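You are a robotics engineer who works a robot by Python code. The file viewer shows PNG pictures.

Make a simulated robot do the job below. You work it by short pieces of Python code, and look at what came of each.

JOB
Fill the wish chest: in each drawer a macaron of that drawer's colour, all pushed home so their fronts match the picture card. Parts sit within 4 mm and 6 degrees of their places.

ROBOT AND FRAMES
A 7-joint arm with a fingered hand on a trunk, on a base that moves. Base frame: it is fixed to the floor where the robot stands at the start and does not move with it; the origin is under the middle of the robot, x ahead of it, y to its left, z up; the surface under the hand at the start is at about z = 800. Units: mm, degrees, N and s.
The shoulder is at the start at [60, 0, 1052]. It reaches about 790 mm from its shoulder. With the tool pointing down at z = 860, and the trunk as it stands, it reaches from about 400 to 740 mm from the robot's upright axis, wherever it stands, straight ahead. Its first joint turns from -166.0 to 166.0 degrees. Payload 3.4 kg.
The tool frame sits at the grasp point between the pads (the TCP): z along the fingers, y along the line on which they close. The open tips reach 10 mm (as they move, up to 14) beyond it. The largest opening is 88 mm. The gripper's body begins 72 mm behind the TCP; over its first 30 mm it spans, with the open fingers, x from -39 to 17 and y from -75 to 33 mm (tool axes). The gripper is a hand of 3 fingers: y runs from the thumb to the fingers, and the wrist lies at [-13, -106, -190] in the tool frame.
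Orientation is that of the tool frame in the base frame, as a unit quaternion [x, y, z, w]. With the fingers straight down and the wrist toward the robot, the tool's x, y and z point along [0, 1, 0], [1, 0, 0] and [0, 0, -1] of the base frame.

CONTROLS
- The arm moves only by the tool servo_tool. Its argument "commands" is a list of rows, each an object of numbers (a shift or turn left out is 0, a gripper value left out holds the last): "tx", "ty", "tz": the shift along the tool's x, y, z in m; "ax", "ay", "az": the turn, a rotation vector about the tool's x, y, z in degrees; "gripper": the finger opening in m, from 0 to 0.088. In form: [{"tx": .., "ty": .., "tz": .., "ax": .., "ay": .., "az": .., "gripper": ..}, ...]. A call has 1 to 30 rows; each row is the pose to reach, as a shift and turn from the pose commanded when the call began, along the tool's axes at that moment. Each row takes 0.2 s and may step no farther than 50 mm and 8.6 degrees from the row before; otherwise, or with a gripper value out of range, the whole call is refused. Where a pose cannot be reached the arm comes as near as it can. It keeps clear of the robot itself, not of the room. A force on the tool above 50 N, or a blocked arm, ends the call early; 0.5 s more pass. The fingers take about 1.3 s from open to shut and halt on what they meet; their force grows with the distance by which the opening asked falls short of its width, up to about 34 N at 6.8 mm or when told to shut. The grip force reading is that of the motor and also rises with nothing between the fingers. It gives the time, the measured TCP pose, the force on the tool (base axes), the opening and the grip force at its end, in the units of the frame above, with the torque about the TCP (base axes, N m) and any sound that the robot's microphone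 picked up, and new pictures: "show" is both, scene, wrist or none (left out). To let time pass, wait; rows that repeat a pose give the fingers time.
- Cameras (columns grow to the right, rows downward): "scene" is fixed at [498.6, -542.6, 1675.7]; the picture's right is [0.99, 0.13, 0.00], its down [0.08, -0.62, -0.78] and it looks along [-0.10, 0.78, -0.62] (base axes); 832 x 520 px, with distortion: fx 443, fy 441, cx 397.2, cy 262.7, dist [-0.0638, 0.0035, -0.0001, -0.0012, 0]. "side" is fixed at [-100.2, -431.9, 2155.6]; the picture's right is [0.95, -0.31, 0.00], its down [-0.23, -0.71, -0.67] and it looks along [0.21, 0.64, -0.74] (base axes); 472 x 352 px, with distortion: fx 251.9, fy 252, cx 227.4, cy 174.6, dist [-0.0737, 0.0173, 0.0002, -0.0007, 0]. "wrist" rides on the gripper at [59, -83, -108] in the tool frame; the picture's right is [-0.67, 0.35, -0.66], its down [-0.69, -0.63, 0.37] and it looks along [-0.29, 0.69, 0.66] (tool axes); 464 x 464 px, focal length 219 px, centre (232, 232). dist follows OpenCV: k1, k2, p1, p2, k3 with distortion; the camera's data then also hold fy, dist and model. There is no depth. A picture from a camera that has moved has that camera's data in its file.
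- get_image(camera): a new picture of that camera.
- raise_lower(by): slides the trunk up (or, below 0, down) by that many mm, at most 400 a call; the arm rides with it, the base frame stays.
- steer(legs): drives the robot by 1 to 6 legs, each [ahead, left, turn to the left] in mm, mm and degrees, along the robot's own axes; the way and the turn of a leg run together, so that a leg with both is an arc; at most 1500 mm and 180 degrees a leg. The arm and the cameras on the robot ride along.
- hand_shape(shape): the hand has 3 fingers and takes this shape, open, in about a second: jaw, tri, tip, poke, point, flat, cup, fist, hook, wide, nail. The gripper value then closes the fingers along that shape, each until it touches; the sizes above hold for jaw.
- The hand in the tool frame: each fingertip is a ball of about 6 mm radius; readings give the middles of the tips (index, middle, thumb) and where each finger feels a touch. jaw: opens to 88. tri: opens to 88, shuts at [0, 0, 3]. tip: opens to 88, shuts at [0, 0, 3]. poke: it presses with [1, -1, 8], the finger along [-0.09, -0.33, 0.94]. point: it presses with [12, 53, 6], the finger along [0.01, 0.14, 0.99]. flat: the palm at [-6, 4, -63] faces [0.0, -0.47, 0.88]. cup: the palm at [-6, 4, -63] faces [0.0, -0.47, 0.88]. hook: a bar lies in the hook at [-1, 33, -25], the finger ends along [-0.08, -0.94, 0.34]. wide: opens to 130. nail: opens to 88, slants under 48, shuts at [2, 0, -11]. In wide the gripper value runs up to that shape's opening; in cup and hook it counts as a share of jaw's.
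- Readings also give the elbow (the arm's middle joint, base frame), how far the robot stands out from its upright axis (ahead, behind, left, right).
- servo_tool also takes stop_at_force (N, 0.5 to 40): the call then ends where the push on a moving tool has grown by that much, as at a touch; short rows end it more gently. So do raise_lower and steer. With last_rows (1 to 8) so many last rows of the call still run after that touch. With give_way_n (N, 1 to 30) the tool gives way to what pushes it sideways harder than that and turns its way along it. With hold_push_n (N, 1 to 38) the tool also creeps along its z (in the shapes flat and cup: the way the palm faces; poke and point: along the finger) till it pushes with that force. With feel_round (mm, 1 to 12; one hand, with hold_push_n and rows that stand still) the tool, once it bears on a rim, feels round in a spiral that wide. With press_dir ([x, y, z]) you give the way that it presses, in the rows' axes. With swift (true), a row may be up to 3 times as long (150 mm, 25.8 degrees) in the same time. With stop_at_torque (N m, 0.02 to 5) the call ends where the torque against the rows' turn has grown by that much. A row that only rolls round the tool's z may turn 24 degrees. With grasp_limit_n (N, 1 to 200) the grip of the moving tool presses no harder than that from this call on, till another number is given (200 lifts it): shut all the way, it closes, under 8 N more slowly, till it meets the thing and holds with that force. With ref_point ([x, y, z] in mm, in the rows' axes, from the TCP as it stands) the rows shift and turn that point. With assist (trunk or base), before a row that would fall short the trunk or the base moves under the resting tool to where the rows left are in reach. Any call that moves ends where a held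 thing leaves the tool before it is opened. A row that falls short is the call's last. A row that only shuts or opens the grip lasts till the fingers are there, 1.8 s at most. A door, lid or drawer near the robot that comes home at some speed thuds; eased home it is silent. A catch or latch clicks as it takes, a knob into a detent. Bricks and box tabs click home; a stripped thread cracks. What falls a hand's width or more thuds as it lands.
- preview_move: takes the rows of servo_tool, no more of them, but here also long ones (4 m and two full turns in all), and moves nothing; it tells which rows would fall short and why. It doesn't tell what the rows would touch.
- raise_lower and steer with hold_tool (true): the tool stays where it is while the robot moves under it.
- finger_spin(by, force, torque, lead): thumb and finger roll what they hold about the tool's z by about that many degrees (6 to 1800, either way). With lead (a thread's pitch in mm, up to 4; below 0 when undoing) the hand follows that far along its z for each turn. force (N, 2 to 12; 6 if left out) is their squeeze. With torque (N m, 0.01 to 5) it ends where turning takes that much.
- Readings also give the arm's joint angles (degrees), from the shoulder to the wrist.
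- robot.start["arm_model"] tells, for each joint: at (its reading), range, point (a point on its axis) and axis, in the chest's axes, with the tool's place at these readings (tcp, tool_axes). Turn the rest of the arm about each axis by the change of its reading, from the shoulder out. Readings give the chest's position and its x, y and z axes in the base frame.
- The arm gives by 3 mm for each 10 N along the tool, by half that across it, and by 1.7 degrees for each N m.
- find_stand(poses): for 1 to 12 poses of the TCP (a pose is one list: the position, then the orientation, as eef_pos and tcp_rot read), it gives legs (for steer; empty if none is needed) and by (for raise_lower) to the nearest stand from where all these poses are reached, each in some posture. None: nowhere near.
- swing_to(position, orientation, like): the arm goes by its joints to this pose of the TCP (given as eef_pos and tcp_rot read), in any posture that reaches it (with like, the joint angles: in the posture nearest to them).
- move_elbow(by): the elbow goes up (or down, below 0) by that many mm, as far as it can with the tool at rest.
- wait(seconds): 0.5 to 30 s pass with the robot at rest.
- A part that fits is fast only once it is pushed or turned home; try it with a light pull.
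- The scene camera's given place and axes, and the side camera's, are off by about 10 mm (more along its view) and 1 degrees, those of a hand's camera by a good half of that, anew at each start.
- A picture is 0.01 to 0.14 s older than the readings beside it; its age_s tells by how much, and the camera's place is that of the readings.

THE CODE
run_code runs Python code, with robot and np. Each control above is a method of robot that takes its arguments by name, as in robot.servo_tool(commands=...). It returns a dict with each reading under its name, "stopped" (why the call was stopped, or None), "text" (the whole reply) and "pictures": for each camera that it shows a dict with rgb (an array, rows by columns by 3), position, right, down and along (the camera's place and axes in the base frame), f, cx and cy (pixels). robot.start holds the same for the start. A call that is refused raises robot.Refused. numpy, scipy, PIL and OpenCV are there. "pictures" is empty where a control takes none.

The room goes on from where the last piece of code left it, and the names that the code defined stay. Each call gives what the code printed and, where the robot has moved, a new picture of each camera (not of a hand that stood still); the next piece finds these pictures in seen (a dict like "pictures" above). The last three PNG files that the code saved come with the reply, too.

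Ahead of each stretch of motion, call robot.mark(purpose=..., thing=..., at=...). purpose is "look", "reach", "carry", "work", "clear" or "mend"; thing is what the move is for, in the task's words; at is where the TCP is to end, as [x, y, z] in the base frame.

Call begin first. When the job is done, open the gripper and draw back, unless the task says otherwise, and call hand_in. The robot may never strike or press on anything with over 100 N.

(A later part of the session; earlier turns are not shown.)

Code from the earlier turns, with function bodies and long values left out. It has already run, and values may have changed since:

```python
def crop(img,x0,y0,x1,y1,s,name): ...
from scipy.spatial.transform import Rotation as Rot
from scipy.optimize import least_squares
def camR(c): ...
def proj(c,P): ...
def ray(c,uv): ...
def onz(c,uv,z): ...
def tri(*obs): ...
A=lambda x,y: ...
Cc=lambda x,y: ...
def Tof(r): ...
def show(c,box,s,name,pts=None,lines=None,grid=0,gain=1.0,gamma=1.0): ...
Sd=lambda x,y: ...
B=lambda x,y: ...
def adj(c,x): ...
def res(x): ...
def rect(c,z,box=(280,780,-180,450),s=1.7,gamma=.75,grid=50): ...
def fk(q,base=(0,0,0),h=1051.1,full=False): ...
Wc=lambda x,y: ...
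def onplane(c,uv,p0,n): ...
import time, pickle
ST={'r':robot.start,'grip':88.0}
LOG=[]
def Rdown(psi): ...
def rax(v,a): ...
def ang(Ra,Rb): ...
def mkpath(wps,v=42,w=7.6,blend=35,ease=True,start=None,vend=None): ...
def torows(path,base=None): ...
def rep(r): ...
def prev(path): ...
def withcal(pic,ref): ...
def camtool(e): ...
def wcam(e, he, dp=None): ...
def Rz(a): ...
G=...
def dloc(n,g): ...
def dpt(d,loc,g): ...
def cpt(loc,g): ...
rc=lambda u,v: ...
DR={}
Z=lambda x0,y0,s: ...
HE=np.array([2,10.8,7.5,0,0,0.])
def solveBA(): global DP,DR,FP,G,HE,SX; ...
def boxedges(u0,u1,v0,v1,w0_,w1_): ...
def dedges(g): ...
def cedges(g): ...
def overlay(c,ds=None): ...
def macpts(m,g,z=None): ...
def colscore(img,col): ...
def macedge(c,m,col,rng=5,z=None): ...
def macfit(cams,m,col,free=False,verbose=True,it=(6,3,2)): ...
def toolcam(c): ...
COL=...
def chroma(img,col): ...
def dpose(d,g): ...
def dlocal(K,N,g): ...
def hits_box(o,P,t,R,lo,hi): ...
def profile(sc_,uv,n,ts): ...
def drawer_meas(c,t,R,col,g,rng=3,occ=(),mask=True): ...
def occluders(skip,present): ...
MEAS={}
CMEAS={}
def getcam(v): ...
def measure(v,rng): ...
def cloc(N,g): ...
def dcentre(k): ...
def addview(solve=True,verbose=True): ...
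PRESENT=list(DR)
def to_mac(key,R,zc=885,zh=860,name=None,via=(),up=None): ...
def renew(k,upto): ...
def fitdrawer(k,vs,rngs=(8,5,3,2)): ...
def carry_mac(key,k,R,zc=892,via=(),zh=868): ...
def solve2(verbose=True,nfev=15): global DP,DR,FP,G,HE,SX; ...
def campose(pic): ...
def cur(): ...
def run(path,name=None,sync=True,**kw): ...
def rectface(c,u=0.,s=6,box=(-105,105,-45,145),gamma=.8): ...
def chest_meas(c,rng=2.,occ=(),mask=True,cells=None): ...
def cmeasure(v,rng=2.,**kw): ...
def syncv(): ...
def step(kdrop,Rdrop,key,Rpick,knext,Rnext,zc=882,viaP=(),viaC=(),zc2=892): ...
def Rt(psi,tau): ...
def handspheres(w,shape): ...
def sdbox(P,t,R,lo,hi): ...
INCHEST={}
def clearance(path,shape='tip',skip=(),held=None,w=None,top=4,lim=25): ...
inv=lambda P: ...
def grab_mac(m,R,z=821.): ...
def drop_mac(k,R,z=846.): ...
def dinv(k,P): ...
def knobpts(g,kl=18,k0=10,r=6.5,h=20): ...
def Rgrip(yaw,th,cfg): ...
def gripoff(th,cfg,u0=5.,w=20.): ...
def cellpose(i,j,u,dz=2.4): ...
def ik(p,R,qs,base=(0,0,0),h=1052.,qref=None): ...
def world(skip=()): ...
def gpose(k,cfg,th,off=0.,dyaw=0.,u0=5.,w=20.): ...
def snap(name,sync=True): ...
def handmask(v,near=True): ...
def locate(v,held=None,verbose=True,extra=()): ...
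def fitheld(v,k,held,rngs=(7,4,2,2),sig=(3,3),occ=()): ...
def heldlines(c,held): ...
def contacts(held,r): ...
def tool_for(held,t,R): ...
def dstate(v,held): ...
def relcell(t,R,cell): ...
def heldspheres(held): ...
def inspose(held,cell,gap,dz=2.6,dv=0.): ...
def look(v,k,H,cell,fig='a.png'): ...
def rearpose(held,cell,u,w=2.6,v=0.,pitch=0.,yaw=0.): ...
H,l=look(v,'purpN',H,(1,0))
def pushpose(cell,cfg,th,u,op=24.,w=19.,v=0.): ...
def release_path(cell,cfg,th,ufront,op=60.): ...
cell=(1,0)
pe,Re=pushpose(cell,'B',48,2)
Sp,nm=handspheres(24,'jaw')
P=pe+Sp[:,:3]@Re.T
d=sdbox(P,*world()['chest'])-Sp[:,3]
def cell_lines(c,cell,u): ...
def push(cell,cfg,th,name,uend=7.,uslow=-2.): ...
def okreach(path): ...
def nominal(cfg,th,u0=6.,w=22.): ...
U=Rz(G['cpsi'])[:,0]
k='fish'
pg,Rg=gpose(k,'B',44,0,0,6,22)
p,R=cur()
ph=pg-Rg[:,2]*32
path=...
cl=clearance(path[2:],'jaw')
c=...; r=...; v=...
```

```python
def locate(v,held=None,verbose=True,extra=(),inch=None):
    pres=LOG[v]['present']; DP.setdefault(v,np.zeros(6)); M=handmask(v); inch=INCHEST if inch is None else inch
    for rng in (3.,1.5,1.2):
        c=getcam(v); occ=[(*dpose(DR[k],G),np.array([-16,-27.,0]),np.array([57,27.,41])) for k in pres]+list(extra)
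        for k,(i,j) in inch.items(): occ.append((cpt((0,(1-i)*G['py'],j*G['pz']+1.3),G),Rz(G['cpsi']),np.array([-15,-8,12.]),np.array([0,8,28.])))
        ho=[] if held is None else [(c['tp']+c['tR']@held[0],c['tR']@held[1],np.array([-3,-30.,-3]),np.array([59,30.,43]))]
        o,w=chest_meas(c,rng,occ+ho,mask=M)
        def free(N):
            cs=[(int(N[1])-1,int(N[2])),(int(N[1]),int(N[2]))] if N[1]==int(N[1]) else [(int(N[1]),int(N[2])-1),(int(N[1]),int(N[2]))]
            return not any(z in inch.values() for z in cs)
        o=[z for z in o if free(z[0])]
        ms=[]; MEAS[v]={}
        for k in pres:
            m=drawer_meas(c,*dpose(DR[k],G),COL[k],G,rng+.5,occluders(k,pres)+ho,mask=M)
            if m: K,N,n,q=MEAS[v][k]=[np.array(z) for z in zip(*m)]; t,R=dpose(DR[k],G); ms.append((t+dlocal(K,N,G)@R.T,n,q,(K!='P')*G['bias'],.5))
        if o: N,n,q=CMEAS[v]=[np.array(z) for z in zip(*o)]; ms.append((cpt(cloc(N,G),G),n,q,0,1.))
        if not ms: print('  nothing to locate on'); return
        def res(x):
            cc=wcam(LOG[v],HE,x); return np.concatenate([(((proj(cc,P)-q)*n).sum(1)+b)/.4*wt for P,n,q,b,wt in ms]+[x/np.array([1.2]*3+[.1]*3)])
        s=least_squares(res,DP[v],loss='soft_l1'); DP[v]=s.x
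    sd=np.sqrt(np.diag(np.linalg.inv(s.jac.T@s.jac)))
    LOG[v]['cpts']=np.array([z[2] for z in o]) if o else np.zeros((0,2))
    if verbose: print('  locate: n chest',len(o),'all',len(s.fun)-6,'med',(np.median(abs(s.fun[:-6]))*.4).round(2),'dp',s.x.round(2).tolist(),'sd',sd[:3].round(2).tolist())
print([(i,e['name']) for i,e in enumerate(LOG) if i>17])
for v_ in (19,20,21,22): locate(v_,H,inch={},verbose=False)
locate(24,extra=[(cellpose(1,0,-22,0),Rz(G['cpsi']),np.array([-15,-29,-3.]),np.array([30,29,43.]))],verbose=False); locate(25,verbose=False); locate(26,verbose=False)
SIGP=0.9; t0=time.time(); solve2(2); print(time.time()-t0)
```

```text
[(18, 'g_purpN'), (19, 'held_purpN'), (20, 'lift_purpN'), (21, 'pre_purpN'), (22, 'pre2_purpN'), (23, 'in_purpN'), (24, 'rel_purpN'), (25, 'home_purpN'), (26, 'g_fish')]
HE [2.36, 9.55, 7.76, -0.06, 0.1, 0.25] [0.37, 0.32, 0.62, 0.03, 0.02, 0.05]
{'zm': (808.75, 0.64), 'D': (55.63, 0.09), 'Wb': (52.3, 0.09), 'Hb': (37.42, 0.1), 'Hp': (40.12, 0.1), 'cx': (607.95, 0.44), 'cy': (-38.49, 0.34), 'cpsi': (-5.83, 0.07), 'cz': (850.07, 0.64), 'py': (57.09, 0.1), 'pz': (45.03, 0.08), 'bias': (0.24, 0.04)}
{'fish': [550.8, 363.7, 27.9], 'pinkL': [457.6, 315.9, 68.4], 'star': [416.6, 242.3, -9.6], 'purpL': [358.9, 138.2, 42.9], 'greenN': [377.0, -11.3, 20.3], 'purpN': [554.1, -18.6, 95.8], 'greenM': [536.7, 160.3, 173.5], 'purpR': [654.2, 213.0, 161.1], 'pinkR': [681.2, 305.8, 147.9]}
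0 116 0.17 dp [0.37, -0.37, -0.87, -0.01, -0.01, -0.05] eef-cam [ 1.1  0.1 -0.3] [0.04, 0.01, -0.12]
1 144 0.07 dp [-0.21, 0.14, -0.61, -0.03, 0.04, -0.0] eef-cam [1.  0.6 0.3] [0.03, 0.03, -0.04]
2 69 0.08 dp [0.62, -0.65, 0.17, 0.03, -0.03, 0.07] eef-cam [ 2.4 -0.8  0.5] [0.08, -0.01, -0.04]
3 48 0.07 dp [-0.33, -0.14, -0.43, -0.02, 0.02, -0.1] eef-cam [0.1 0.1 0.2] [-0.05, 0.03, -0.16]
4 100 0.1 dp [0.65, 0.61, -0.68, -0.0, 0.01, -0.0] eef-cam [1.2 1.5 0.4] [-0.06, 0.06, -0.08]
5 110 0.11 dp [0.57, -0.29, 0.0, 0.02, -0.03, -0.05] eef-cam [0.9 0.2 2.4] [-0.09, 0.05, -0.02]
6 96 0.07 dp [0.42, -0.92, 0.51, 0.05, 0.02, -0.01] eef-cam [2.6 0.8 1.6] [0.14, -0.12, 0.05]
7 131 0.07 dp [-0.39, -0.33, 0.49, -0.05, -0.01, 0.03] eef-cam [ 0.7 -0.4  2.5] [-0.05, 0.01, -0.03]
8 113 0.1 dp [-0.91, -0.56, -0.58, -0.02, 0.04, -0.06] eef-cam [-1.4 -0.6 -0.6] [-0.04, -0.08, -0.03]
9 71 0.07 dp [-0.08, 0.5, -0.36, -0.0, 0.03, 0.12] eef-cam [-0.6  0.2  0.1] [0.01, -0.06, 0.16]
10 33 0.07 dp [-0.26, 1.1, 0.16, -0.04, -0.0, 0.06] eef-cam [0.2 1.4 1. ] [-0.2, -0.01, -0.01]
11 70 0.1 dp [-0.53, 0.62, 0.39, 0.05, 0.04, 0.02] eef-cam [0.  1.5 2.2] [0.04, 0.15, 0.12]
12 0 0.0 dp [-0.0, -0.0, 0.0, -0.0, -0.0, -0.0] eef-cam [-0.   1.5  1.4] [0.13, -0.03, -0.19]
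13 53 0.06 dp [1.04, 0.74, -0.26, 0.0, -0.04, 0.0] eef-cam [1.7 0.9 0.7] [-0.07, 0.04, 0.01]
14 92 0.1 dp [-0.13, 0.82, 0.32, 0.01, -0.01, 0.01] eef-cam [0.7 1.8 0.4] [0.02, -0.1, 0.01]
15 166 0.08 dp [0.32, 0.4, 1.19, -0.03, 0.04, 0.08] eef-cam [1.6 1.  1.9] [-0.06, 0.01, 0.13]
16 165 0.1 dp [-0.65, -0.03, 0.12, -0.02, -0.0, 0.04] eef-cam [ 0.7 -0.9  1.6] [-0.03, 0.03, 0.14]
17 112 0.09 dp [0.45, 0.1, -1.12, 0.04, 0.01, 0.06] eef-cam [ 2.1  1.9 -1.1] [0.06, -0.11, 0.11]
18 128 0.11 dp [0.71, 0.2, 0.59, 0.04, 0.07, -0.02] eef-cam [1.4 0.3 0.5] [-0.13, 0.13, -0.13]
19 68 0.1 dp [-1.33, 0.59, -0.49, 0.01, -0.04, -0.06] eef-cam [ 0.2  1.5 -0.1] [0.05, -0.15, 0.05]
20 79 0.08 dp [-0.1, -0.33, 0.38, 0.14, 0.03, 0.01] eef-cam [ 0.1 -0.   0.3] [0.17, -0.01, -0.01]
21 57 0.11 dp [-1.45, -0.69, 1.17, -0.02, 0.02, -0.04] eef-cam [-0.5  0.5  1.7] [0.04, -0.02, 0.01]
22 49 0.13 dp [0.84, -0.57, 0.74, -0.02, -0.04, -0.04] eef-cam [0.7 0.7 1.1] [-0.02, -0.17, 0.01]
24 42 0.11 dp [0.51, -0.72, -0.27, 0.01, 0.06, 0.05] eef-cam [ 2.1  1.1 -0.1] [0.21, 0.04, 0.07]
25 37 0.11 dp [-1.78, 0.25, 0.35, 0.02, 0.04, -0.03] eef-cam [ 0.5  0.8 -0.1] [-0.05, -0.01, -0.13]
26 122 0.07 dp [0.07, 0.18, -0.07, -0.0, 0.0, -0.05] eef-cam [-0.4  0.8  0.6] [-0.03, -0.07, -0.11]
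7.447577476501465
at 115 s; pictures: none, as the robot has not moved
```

```python
def grab_drawer(k,cfg,th,u0=6.,w=22.,op=68):
    v=len(LOG)-1; syncv(); fitdrawer(k,[v],(3,2))
    pg,Rg=gpose(k,cfg,th,0,0,u0,w); path=mkpath([dict(p=pg,R=Rg,g=op,v=16)])
    cl=clearance(path,'jaw',lim=12); print(cl)
    if min(z[1] for z in cl)<2: return None
    path+=[(pg,Rg,0)]
    PRESENT.remove(k); r=run(path,name='held_'+k,grasp_limit_n=7); v=len(LOG)-1
    H=nominal(cfg,th,u0,w); locate(v,H); H=fitheld(v,k,H); syncv(); ct=contacts(H,r); print('  tips',ct.round(1).tolist())
    c=getcam(v); show(c,(60,120,360,420),3,'b.png',gamma=.6,lines=heldlines(c,H),pts=LOG[v]['hpts'])
    ok=44<r['gripper_width']<55 and ct[:,0].min()>1.0 and all(z is not None for z in r.get('touch',[None]))
    return H,ok
def carry_path(H,cell,via=(),lift=62,gap=7,back=32):
    p,R=cur(); p1,R1=rearpose(H,cell,-back); p2,R2=rearpose(H,cell,-gap)
    return mkpath([dict(p=p+[0,0,lift],b=30)]+list(via)+[dict(p=p1,R=R1,b=16),dict(p=p2,v=12)])
NAME=dict(fish='green drawer with the fish',pinkL='pink drawer with the hat',star='pink drawer with the starfish',greenN='green drawer with the sun',purpL='purple drawer with the rainbow')
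def carry(k,H,cell,path):
    cl=clearance(path[1:],'jaw',held=heldspheres(H),w=50); print(len(path),cl)
    if min(z[1] for z in cl)<3 or not okreach(path): return None
    robot.mark(purpose='carry',thing=NAME[k],at=[float(z) for z in rearpose(H,cell,31)[0]])
    r=run(path,name='pre_'+k); return look(len(LOG)-1,k,H,cell)
H,ok=grab_drawer('fish','B',44); print(ok)
if ok:
    cell=(0,0); p1,R1=rearpose(H,cell,-36)
    out=carry('fish',H,cell,carry_path(H,cell,via=[dict(p=p1+[0,65,22],R=R1,b=30)],lift=64))
    if out: H,l=out
```

```text
fish [550.8 363.7  27.9] -> [550.8 363.8  27.9] n 35 med 0.16
[('fish', 7.1, 'thumb', 0), ('mat', 7.6, 'middle', 2), ('pinkL', 9.2, 'body', 2)]
t 117.8 pos [558.9, 369.0, 832.0] F [-0.5, -0.3, 0.6] w 49.6 ff 6.7 q [-25.9, 74.2, 44.8, 65.0, 70.4, -75.0, -5.0]   {'touch': [[5.5, 22.0, 4.0], [-8.8, 22.1, 3.5], [-0.1, -30.5, 3.3]]}
  settled-aim [-0.2 -0.4 -0.2] [-0.03, -0.12, 0.45]
  locate: n chest 18 all 70 med 0.06 dp [0.19, 0.64, 0.21, 0.1, 0.0, -0.06] sd [0.23, 0.22, 0.31]
  held: change [0.67, 4.08, -0.78, 0.11, -0.21, -2.29] sd [0.12, 0.17, 0.21, 0.29, 0.21, 0.2] n 34 med 0.04
  tips [[16.7, -29.0, 24.1], [6.1, -30.3, 13.7], [10.4, 31.4, 20.3]]
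True
14 [('chest', 7.0, 'held', 12), ('stand', 7.0, 'held', 12)]
t 121.1 pos [557.8, 19.6, 877.0] F [-0.5, 0.9, 0.2] w 48.7 ff 7.1 q [17.4, 47.1, 44.3, 108.3, 78.1, -74.5, 12.7]   {'touch': [[5.7, 22.2, 3.6], [-8.5, 21.2, 3.1], [0.2, -30.7, 3.3]]}
  settled-aim [-2.9 -0.3  1. ] [-0.17, 0.2, -0.08]
  locate: n chest 55 all 64 med 0.15 dp [-0.16, -0.38, -1.57, 0.07, -0.08, -0.1] sd [0.12, 0.11, 0.1]
  held: change [0.08, 0.06, -0.37, -0.34, 2.45, 0.65] sd [0.12, 0.17, 0.22, 0.31, 0.21, 0.19] n 38 med 0.07
  tips [[17.7, -30.0, 24.5], [6.0, -30.3, 13.7], [10.7, 31.3, 20.9]]
  rear-bottom centre in cell (u,v,w) [-10.88, -0.68, -0.35] front [-66.45, -1.13, 2.13] yaw,pitch,roll [0.46, 2.56, -0.43]
at 121 s; pictures: scene, wrist, side, b.png, a.png
```

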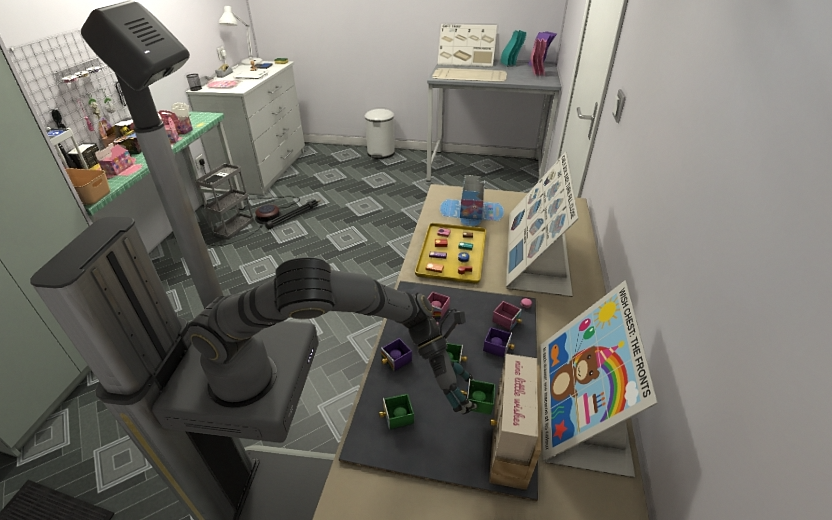

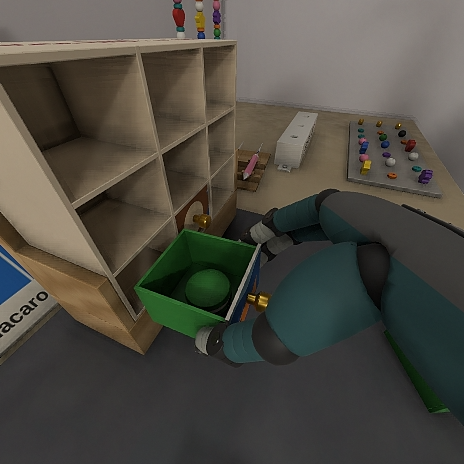

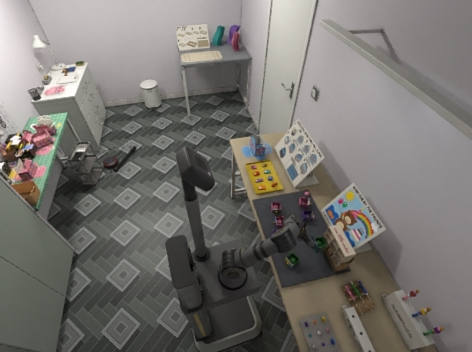

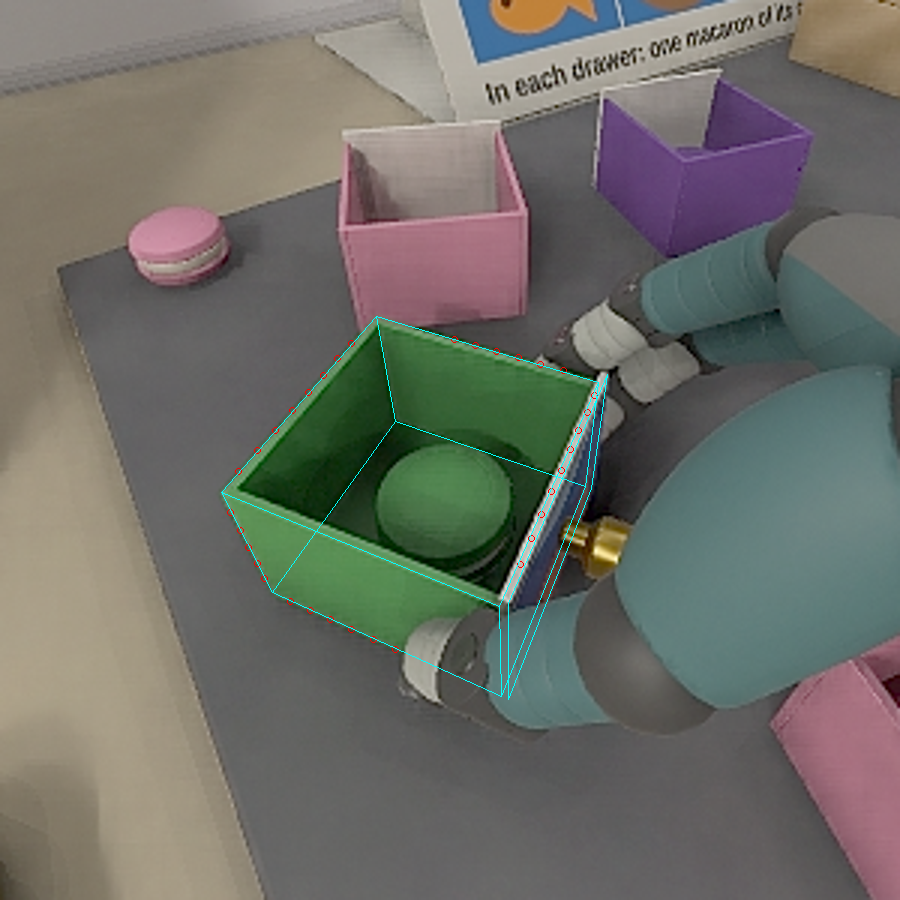

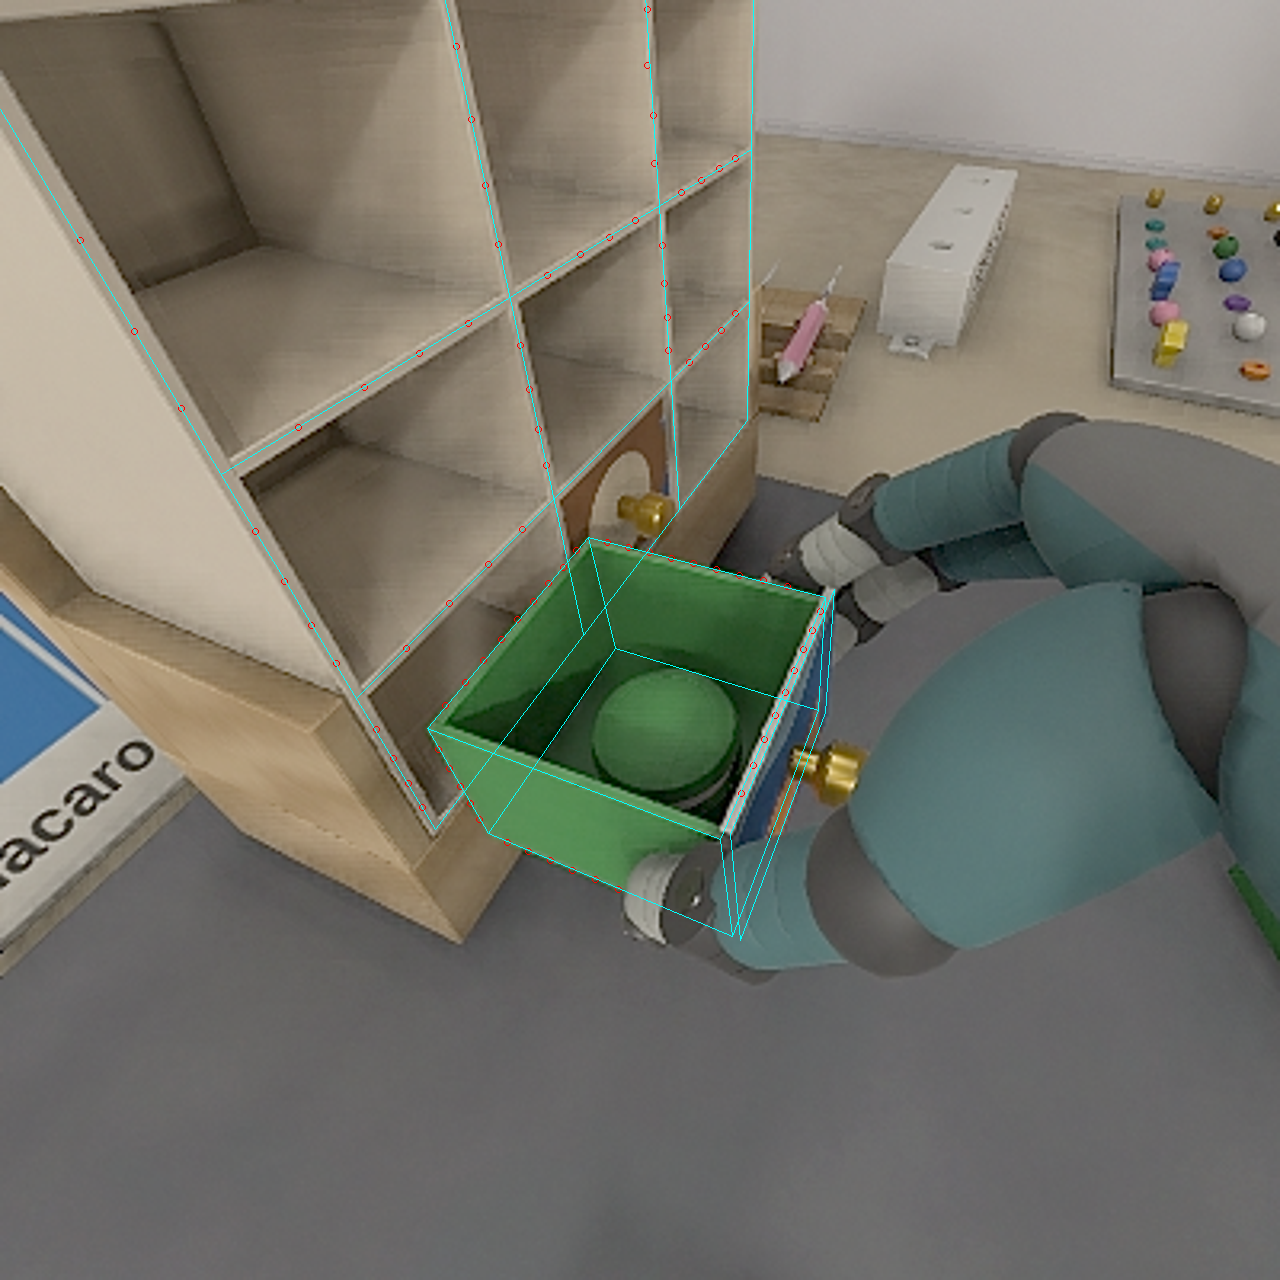

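```python
def mouth(k,H,cell,u=-2.5):
    p2,R2=rearpose(H,cell,u,2.7,0,0); r=run(mkpath([dict(p=p2,R=R2,v=6)]),name='mouth_'+k,stop_at_force=3)
    return look(len(LOG)-1,k,H,cell)
def slide(k,H,cell,l):
    depth=G['D']-(contacts(H,ST['r'])[:,0].max()+6+2.2); depth=min(depth,34)
    pa,Ra=rearpose(H,cell,min(l[0]+3,0.),2.7,0.2*l[1]); pb,Rb=rearpose(H,cell,depth,2.2,0.2*l[1])
    path=mkpath([dict(p=pa,R=Ra,v=2.5,b=1),dict(p=pb,R=Rb,v=5)]); print('  depth',round(depth,1),clearance(path,'jaw',w=49))
    r=run(path,name='in_'+k,stop_at_force=4); v=len(LOG)-1
    locate(v,H); syncv(); l=relcell(*dstate(v,H),cell); c=getcam(v); show(c,(60,120,360,420),3,'b.png',gamma=.6,lines=heldlines(c,H)+overlay(c,[])); return r,l
H,l=mouth('fish',H,cell)
if abs(l[1])<1.0 and .8<l[2]<4.5: r,l=slide('fish',H,cell,l)
```

```text
t 122.3 pos [566.5, 20.0, 877.9] F [0.2, 0.1, -0.4] w 48.0 ff 7.7 q [16.5, 48.0, 43.4, 107.4, 76.0, -74.7, 15.7]   {'touch': [[5.9, 22.1, 4.2], [-9.1, 20.8, 4.8], [1.8, -31.0, 3.0]]}
  settled-aim [0.9 0.4 1.3] [0.04, -0.19, 0.09]
  locate: n chest 51 all 51 med 0.55 dp [3.45, -2.1, -3.53, -0.51, -0.84, -1.44] sd [0.32, 0.15, 0.17]
  held: change [0.52, 0.14, 0.32, 1.04, -1.44, -0.87] sd [0.13, 0.16, 0.21, 0.3, 0.2, 0.19] n 38 med 0.08
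  tips [[17.8, -30.0, 24.5], [6.9, -29.7, 14.2], [10.8, 30.3, 21.6]]
  rear-bottom centre in cell (u,v,w) [3.49, -2.65, 2.78] front [-52.04, -0.5, 0.34] yaw,pitch,roll [-2.22, -2.52, 0.72]
at 122 s; pictures: scene, wrist, side, a.png
```

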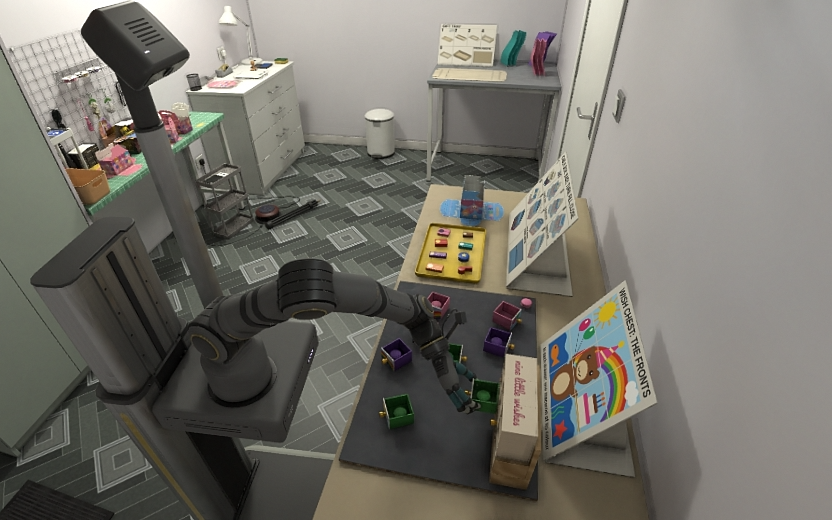

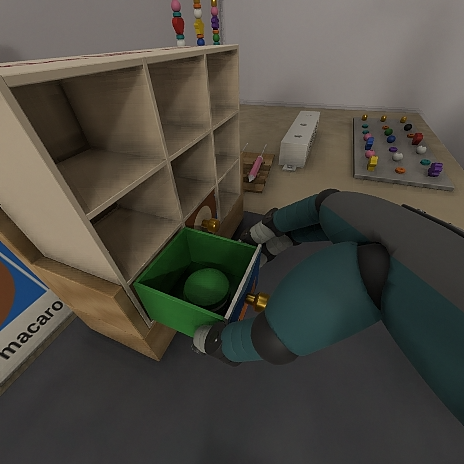

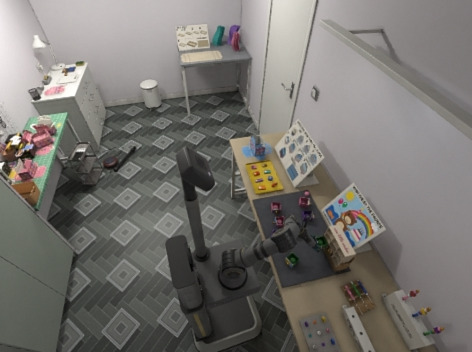

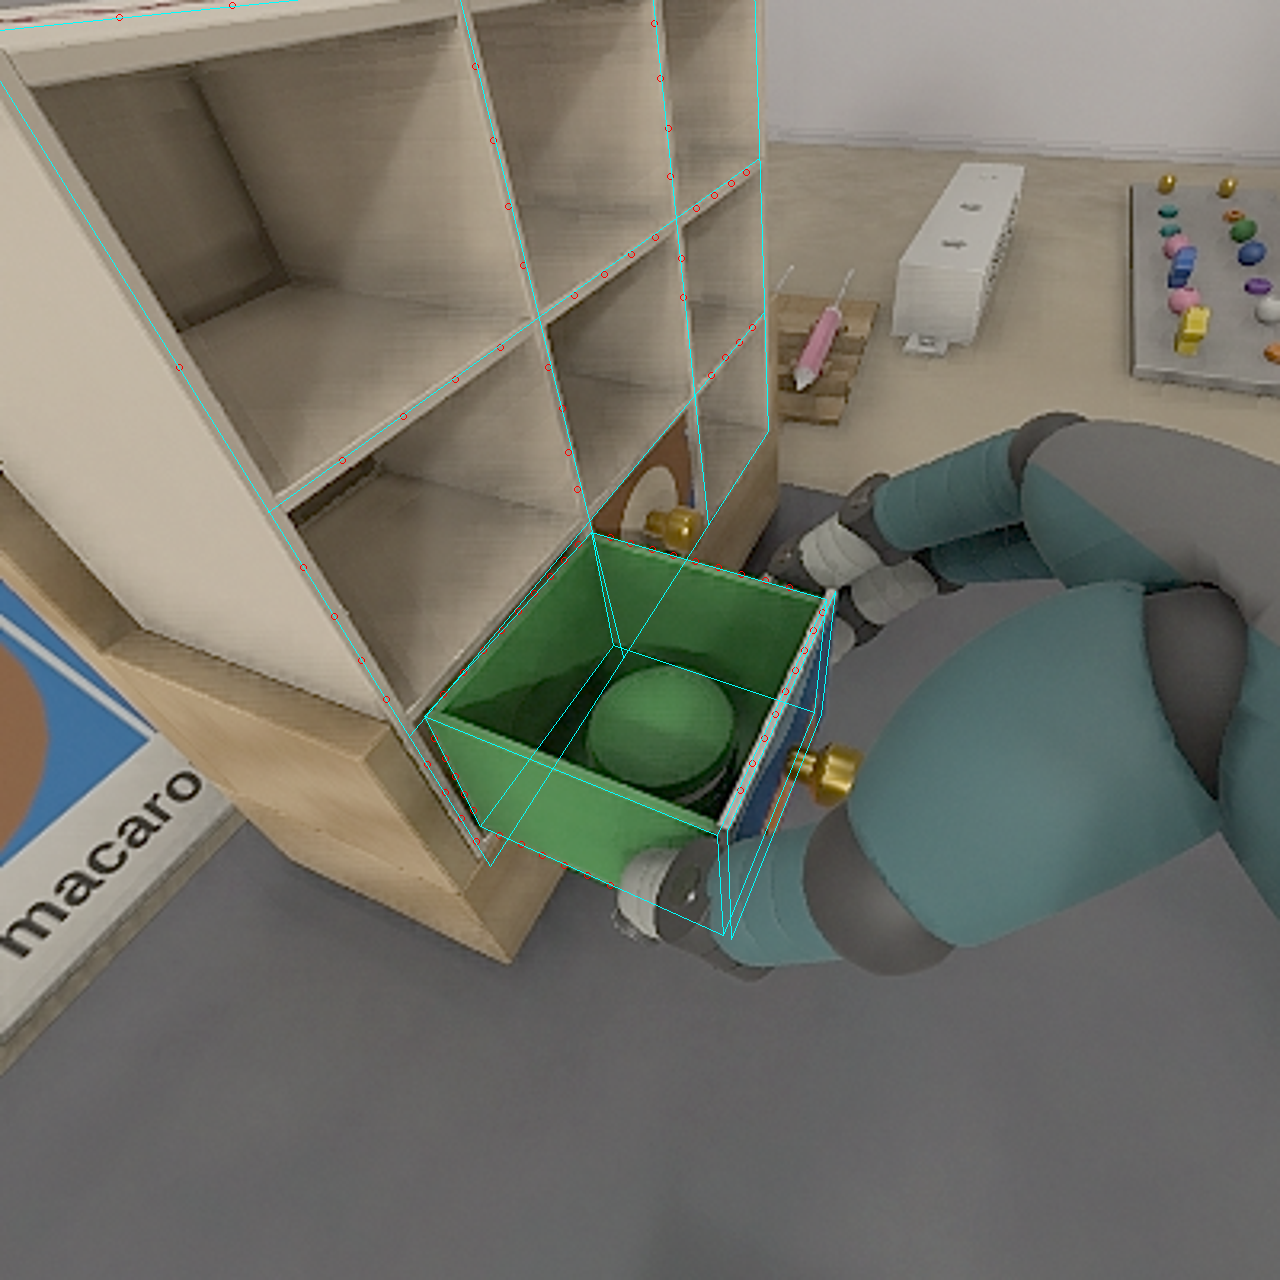

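```python
def locate(v,held=None,verbose=True,extra=(),inch=None,start=None):
    pres=LOG[v]['present']; inch=INCHEST if inch is None else inch; DP[v]=np.zeros(6); M=handmask(v)
    def free(N,c):
        if N[2]==3 and c['position'][2]>G['cz']+3*G['pz']-3: return False
        cs=[(int(N[1])-1,int(N[2])),(int(N[1]),int(N[2]))] if N[1]==int(N[1]) else [(int(N[1]),int(N[2])-1),(int(N[1]),int(N[2]))]
        return not any(z in inch.values() for z in cs)
    def once(x0,rngs):
        DP[v]=x0.copy()
        for rng in rngs:
            c=getcam(v); occ=[(*dpose(DR[k],G),np.array([-16,-27.,0]),np.array([57,27.,41])) for k in pres]+list(extra)
            for k,(i,j) in inch.items(): occ.append((cpt((0,(1-i)*G['py'],j*G['pz']+1.3),G),Rz(G['cpsi']),np.array([-15,-8,12.]),np.array([0,8,28.])))
            ho=[] if held is None else [(c['tp']+c['tR']@held[0],c['tR']@held[1],np.array([-3,-30.,-3]),np.array([59,30.,43]))]
            o,w=chest_meas(c,rng,occ+ho,mask=M); o=[z for z in o if free(z[0],c)]; ms=[]; me={}; cm=None
            for k in pres:
                m=drawer_meas(c,*dpose(DR[k],G),COL[k],G,rng+.5,occluders(k,pres)+ho,mask=M)
                if m: K,N,n,q=me[k]=[np.array(z) for z in zip(*m)]; t,R=dpose(DR[k],G); ms.append((t+dlocal(K,N,G)@R.T,n,q,(K!='P')*G['bias'],.5))
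            if o: N,n,q=cm=[np.array(z) for z in zip(*o)]; ms.append((cpt(cloc(N,G),G),n,q,0,1.))
            if not ms: return None
            def res(x):
                cc=wcam(LOG[v],HE,x); return np.concatenate([(((proj(cc,P)-q)*n).sum(1)+b)/.4*wt for P,n,q,b,wt in ms]+[x/np.array([1.2]*3+[.1]*3)])
            nd=sum(len(z[0]) for z in ms)
            def rho(z):
                r=np.empty((3,len(z))); r[0]=np.log1p(z); r[1]=1/(1+z); r[2]=-1/(1+z)**2; r[0,nd:]=z[nd:]; r[1,nd:]=1; r[2,nd:]=0; return r
            s=least_squares(res,DP[v],loss=rho); DP[v]=s.x
        score=np.exp(-s.fun[:-6]**2/2).sum()-.5*(s.fun[-6:]**2).sum()
        return score,s,me,cm,len(o)
    c0_=wcam(LOG[v],HE); starts=[np.zeros(6),np.r_[(LOG[v]['p']-c0_['tp'])*.6,0,0,0]]+[np.r_[a,b,c_,0,0,0.] for a,b,c_ in [(1.3,1.3,1.3),(1.3,-1.3,-1.3),(-1.3,1.3,-1.3),(-1.3,-1.3,1.3)]]
    rs=[z for z in (once(x,(2.5,1.2)) for x in starts) if z]
    if not rs: DP[v]=np.zeros(6); print('  nothing to locate on'); return
    score,s,me,cm,no=once(max(rs,key=lambda z:z[0])[1].x,(1.,)); MEAS[v]=me
    if cm is not None: CMEAS[v]=cm
    sd=np.sqrt(np.diag(np.linalg.inv(s.jac.T@s.jac))); LOG[v]['cpts']=cm[2] if cm is not None else np.zeros((0,2)); LOG[v]['med']=np.median(abs(s.fun[:-6]))*.4
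    if verbose: print('  locate: n chest',no,'all',len(s.fun)-6,'med',LOG[v]['med'].round(2),'dp',s.x.round(2).tolist(),'scores',[int(z[0]) for z in rs])
H,l=look(len(LOG)-1,'fish',H,cell)
```

```text
locate: n chest 35 all 35 med 0.09 dp [-0.45, -0.22, -0.67, 0.02, 0.01, -0.05] scores [32, 32, 26, 32, 32, 31]
  held: change [0.0, -0.0, -0.01, 0.01, -0.01, 0.0] sd [0.12, 0.16, 0.21, 0.31, 0.2, 0.19] n 38 med 0.08
  tips [[17.7, -30.0, 24.5], [6.9, -29.7, 14.2], [10.8, 30.3, 21.6]]
  rear-bottom centre in cell (u,v,w) [-0.98, 0.12, 4.94] front [-56.58, 0.94, 3.37] yaw,pitch,roll [-0.84, -1.62, 1.16]
at 122 s; pictures: a.png
```

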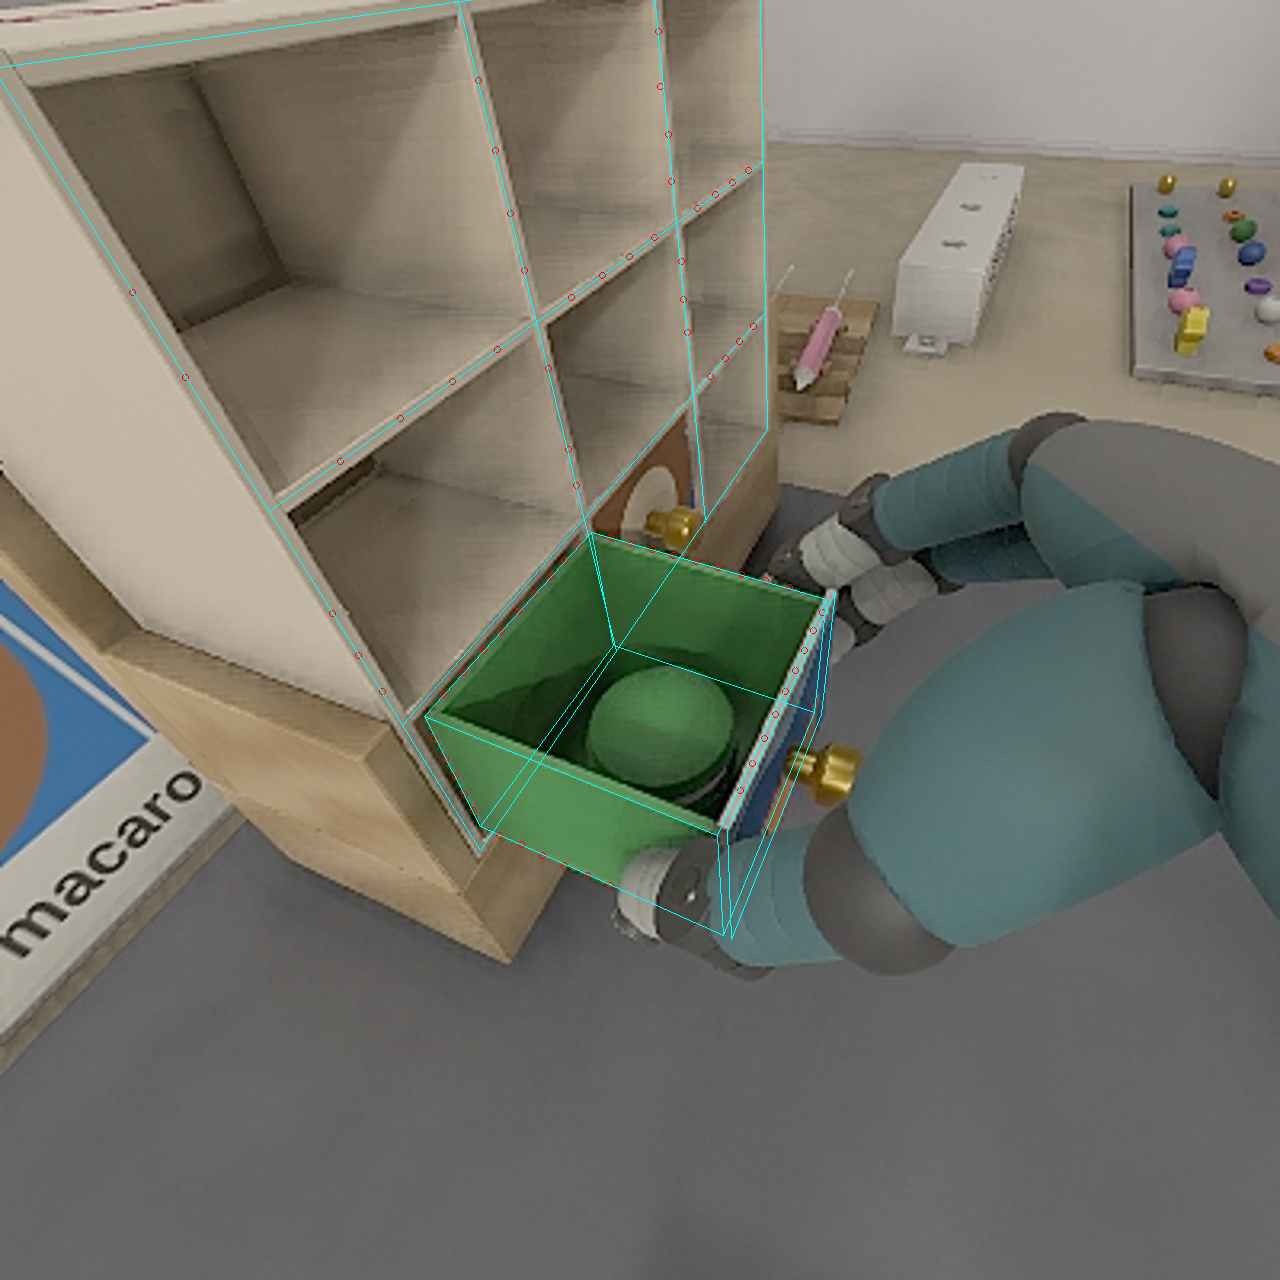

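```python
def slide(k,H,cell,l):
    depth=G['D']-(contacts(H,ST['r'])[:,0].max()+6+2.2); depth=min(depth,34)
    big=abs(l[1])>.7 or abs(l[2]-2.7)>1.3
    pa,Ra=rearpose(H,cell,max(l[0],-1.2) if big else min(l[0]+3,0.),2.7,0.2*l[1]); pb,Rb=rearpose(H,cell,depth,2.2,0.2*l[1])
    path=mkpath([dict(p=pa,R=Ra,v=2.,b=.3),dict(p=pb,R=Rb,v=5)]); 
    if big: path=mkpath([dict(p=pa,R=Ra,v=2.)])+mkpath([dict(p=pb,R=Rb,v=5)],start=(pa,Ra))
    print('  depth',round(depth,1),clearance(path,'jaw',w=49))
    r=run(path,name='in_'+k,stop_at_force=4); v=len(LOG)-1
    locate(v,H); syncv(); l=relcell(*dstate(v,H),cell); c=getcam(v); show(c,(60,120,360,420),3,'b.png',gamma=.6,lines=heldlines(c,H)+overlay(c,[])); return r,l
r,l=slide('fish',H,cell,l)
```

```text
depth 29.7 [('chest', 3.7, 'index', 12), ('stand', 3.7, 'index', 12), ('purpN.knob', 7.2, 'index', 12)]
t 125.4 pos [597.6, 16.5, 877.2] F [0.3, 1.1, 0.2] w 48.4 ff 6.9 q [15.8, 52.2, 42.8, 98.9, 75.6, -73.9, 8.2]   {'touch': [[4.7, 22.1, 4.0], [-8.6, 21.8, 4.5], [0.2, -31.4, 3.1]]}
  settled-aim [ 0.2  1.8 -0.8] [0.09, 0.04, 0.3]
  locate: n chest 25 all 25 med 0.13 dp [-1.26, -0.73, 1.26, 0.0, 0.05, -0.06] scores [18, 16, 11, 16, 17, 18]
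  rear-bottom centre in cell (u,v,w) [28.43, 1.16, 2.61] front [-27.2, 0.92, 2.72] yaw,pitch,roll [0.24, 0.11, 0.08]
at 125 s; pictures: scene, wrist, side, b.png
```

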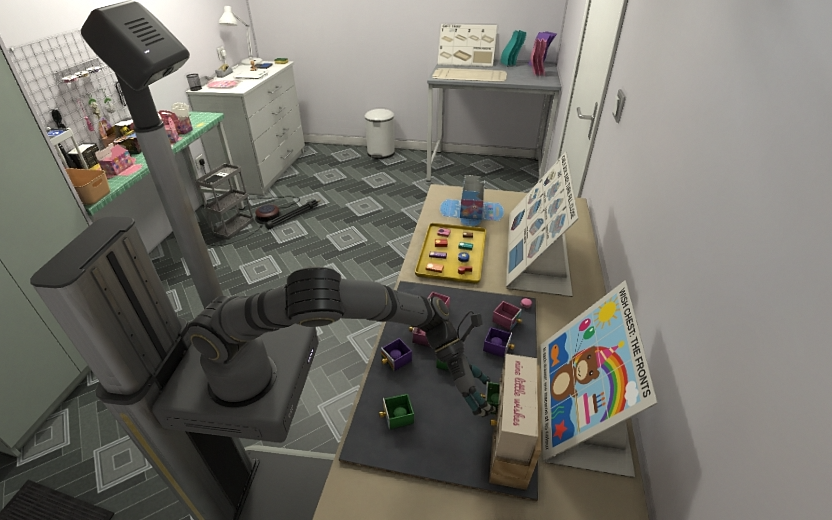

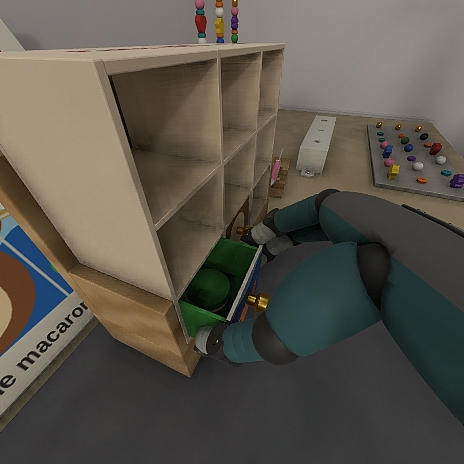

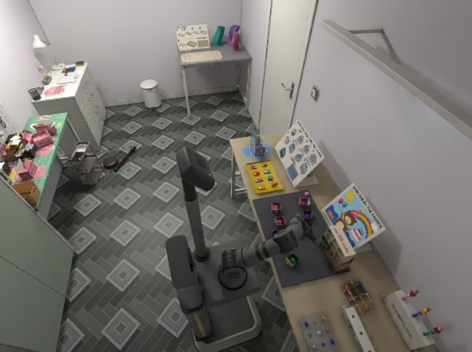

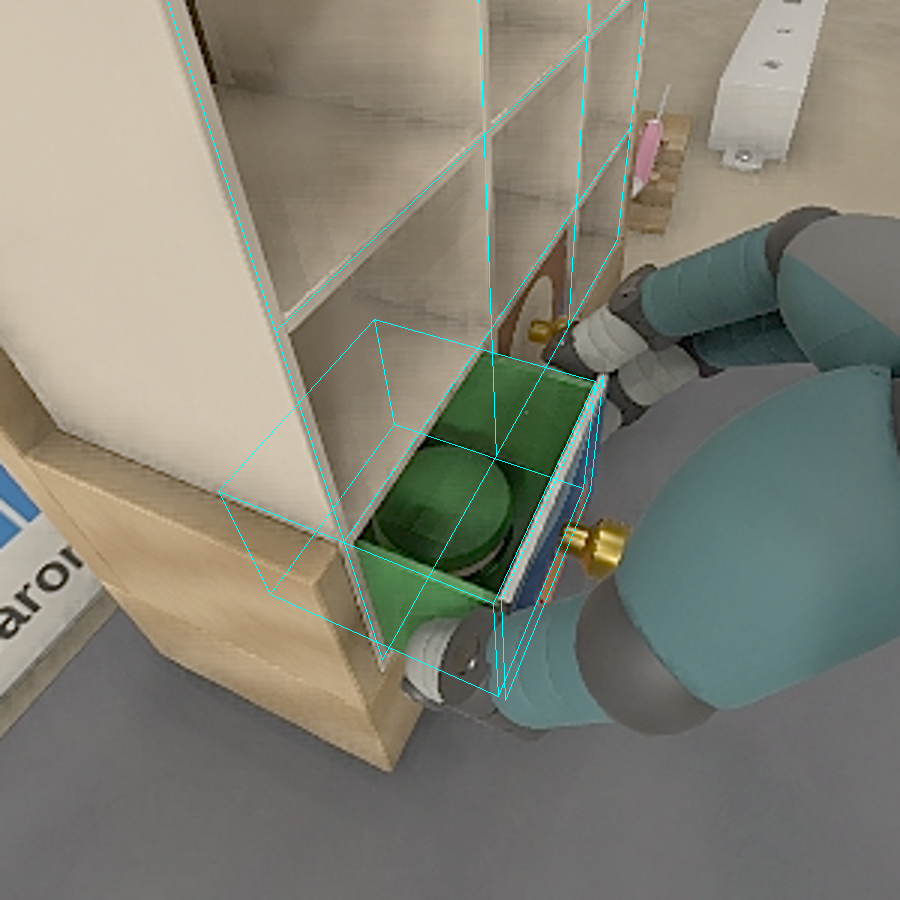

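```python
def release(k,H,cell,cfg,th,l,op=61.):
    p,R=cur(); ufront=l[0]-G['D']; V=Rz(G['cpsi'])[:,1]
    dv=(cellpose(*cell,0,0)-p)@V; p1=p+V*dv
    p0,R0=pushpose(cell,cfg,th,ufront-7)
    path=[(p+V*dv*.3,R,op),(p1,R,op),(p1,R,op)]
    g=ST['grip']; ST['grip']=op; path+=mkpath([dict(p=p0,R=R0,v=14)],start=(p1,R)); ST['grip']=g
    path+=[(p0,R0,24.)]
    print('  shift',round(dv,1),clearance(path[1:],'jaw'))
    robot.mark(purpose='work',thing=NAME[k],at=[float(z) for z in pushpose(cell,cfg,th,1)[0]])
    r=run(path,name='rel_'+k); v=len(LOG)-1
    locate(v,extra=[(cellpose(*cell,ufront,0),Rz(G['cpsi']),np.array([-15,-29,-6.]),np.array([40,29,43.]))]); syncv(); c=getcam(v)
    show(c,(60,120,360,420),3.5,'a.png',gamma=.6,lines=cell_lines(c,cell,ufront)); return r
r=release('fish',H,cell,'B',44,l)
```

```text
shift 3.3 [('chest', 4.5, 'index', 1), ('stand', 4.5, 'index', 1), ('purpN.knob', 6.8, 'index', 1)]
t 129.5 pos [572.4, 23.5, 870.8] F [0.5, -0.4, 0.7] w 23.5 ff 0.0 q [12.6, 53.8, 43.7, 97.4, 82.4, -81.5, 13.2]   {}
  settled-aim [ 1.6  0.2 -0.3] [0.15, -0.18, -0.24]
  locate: n chest 34 all 34 med 0.06 dp [-0.24, -0.44, 0.18, -0.02, 0.06, -0.03] scores [31, 31, 23, 31, 31, 31]
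at 129 s; pictures: scene, wrist, side, a.png
```

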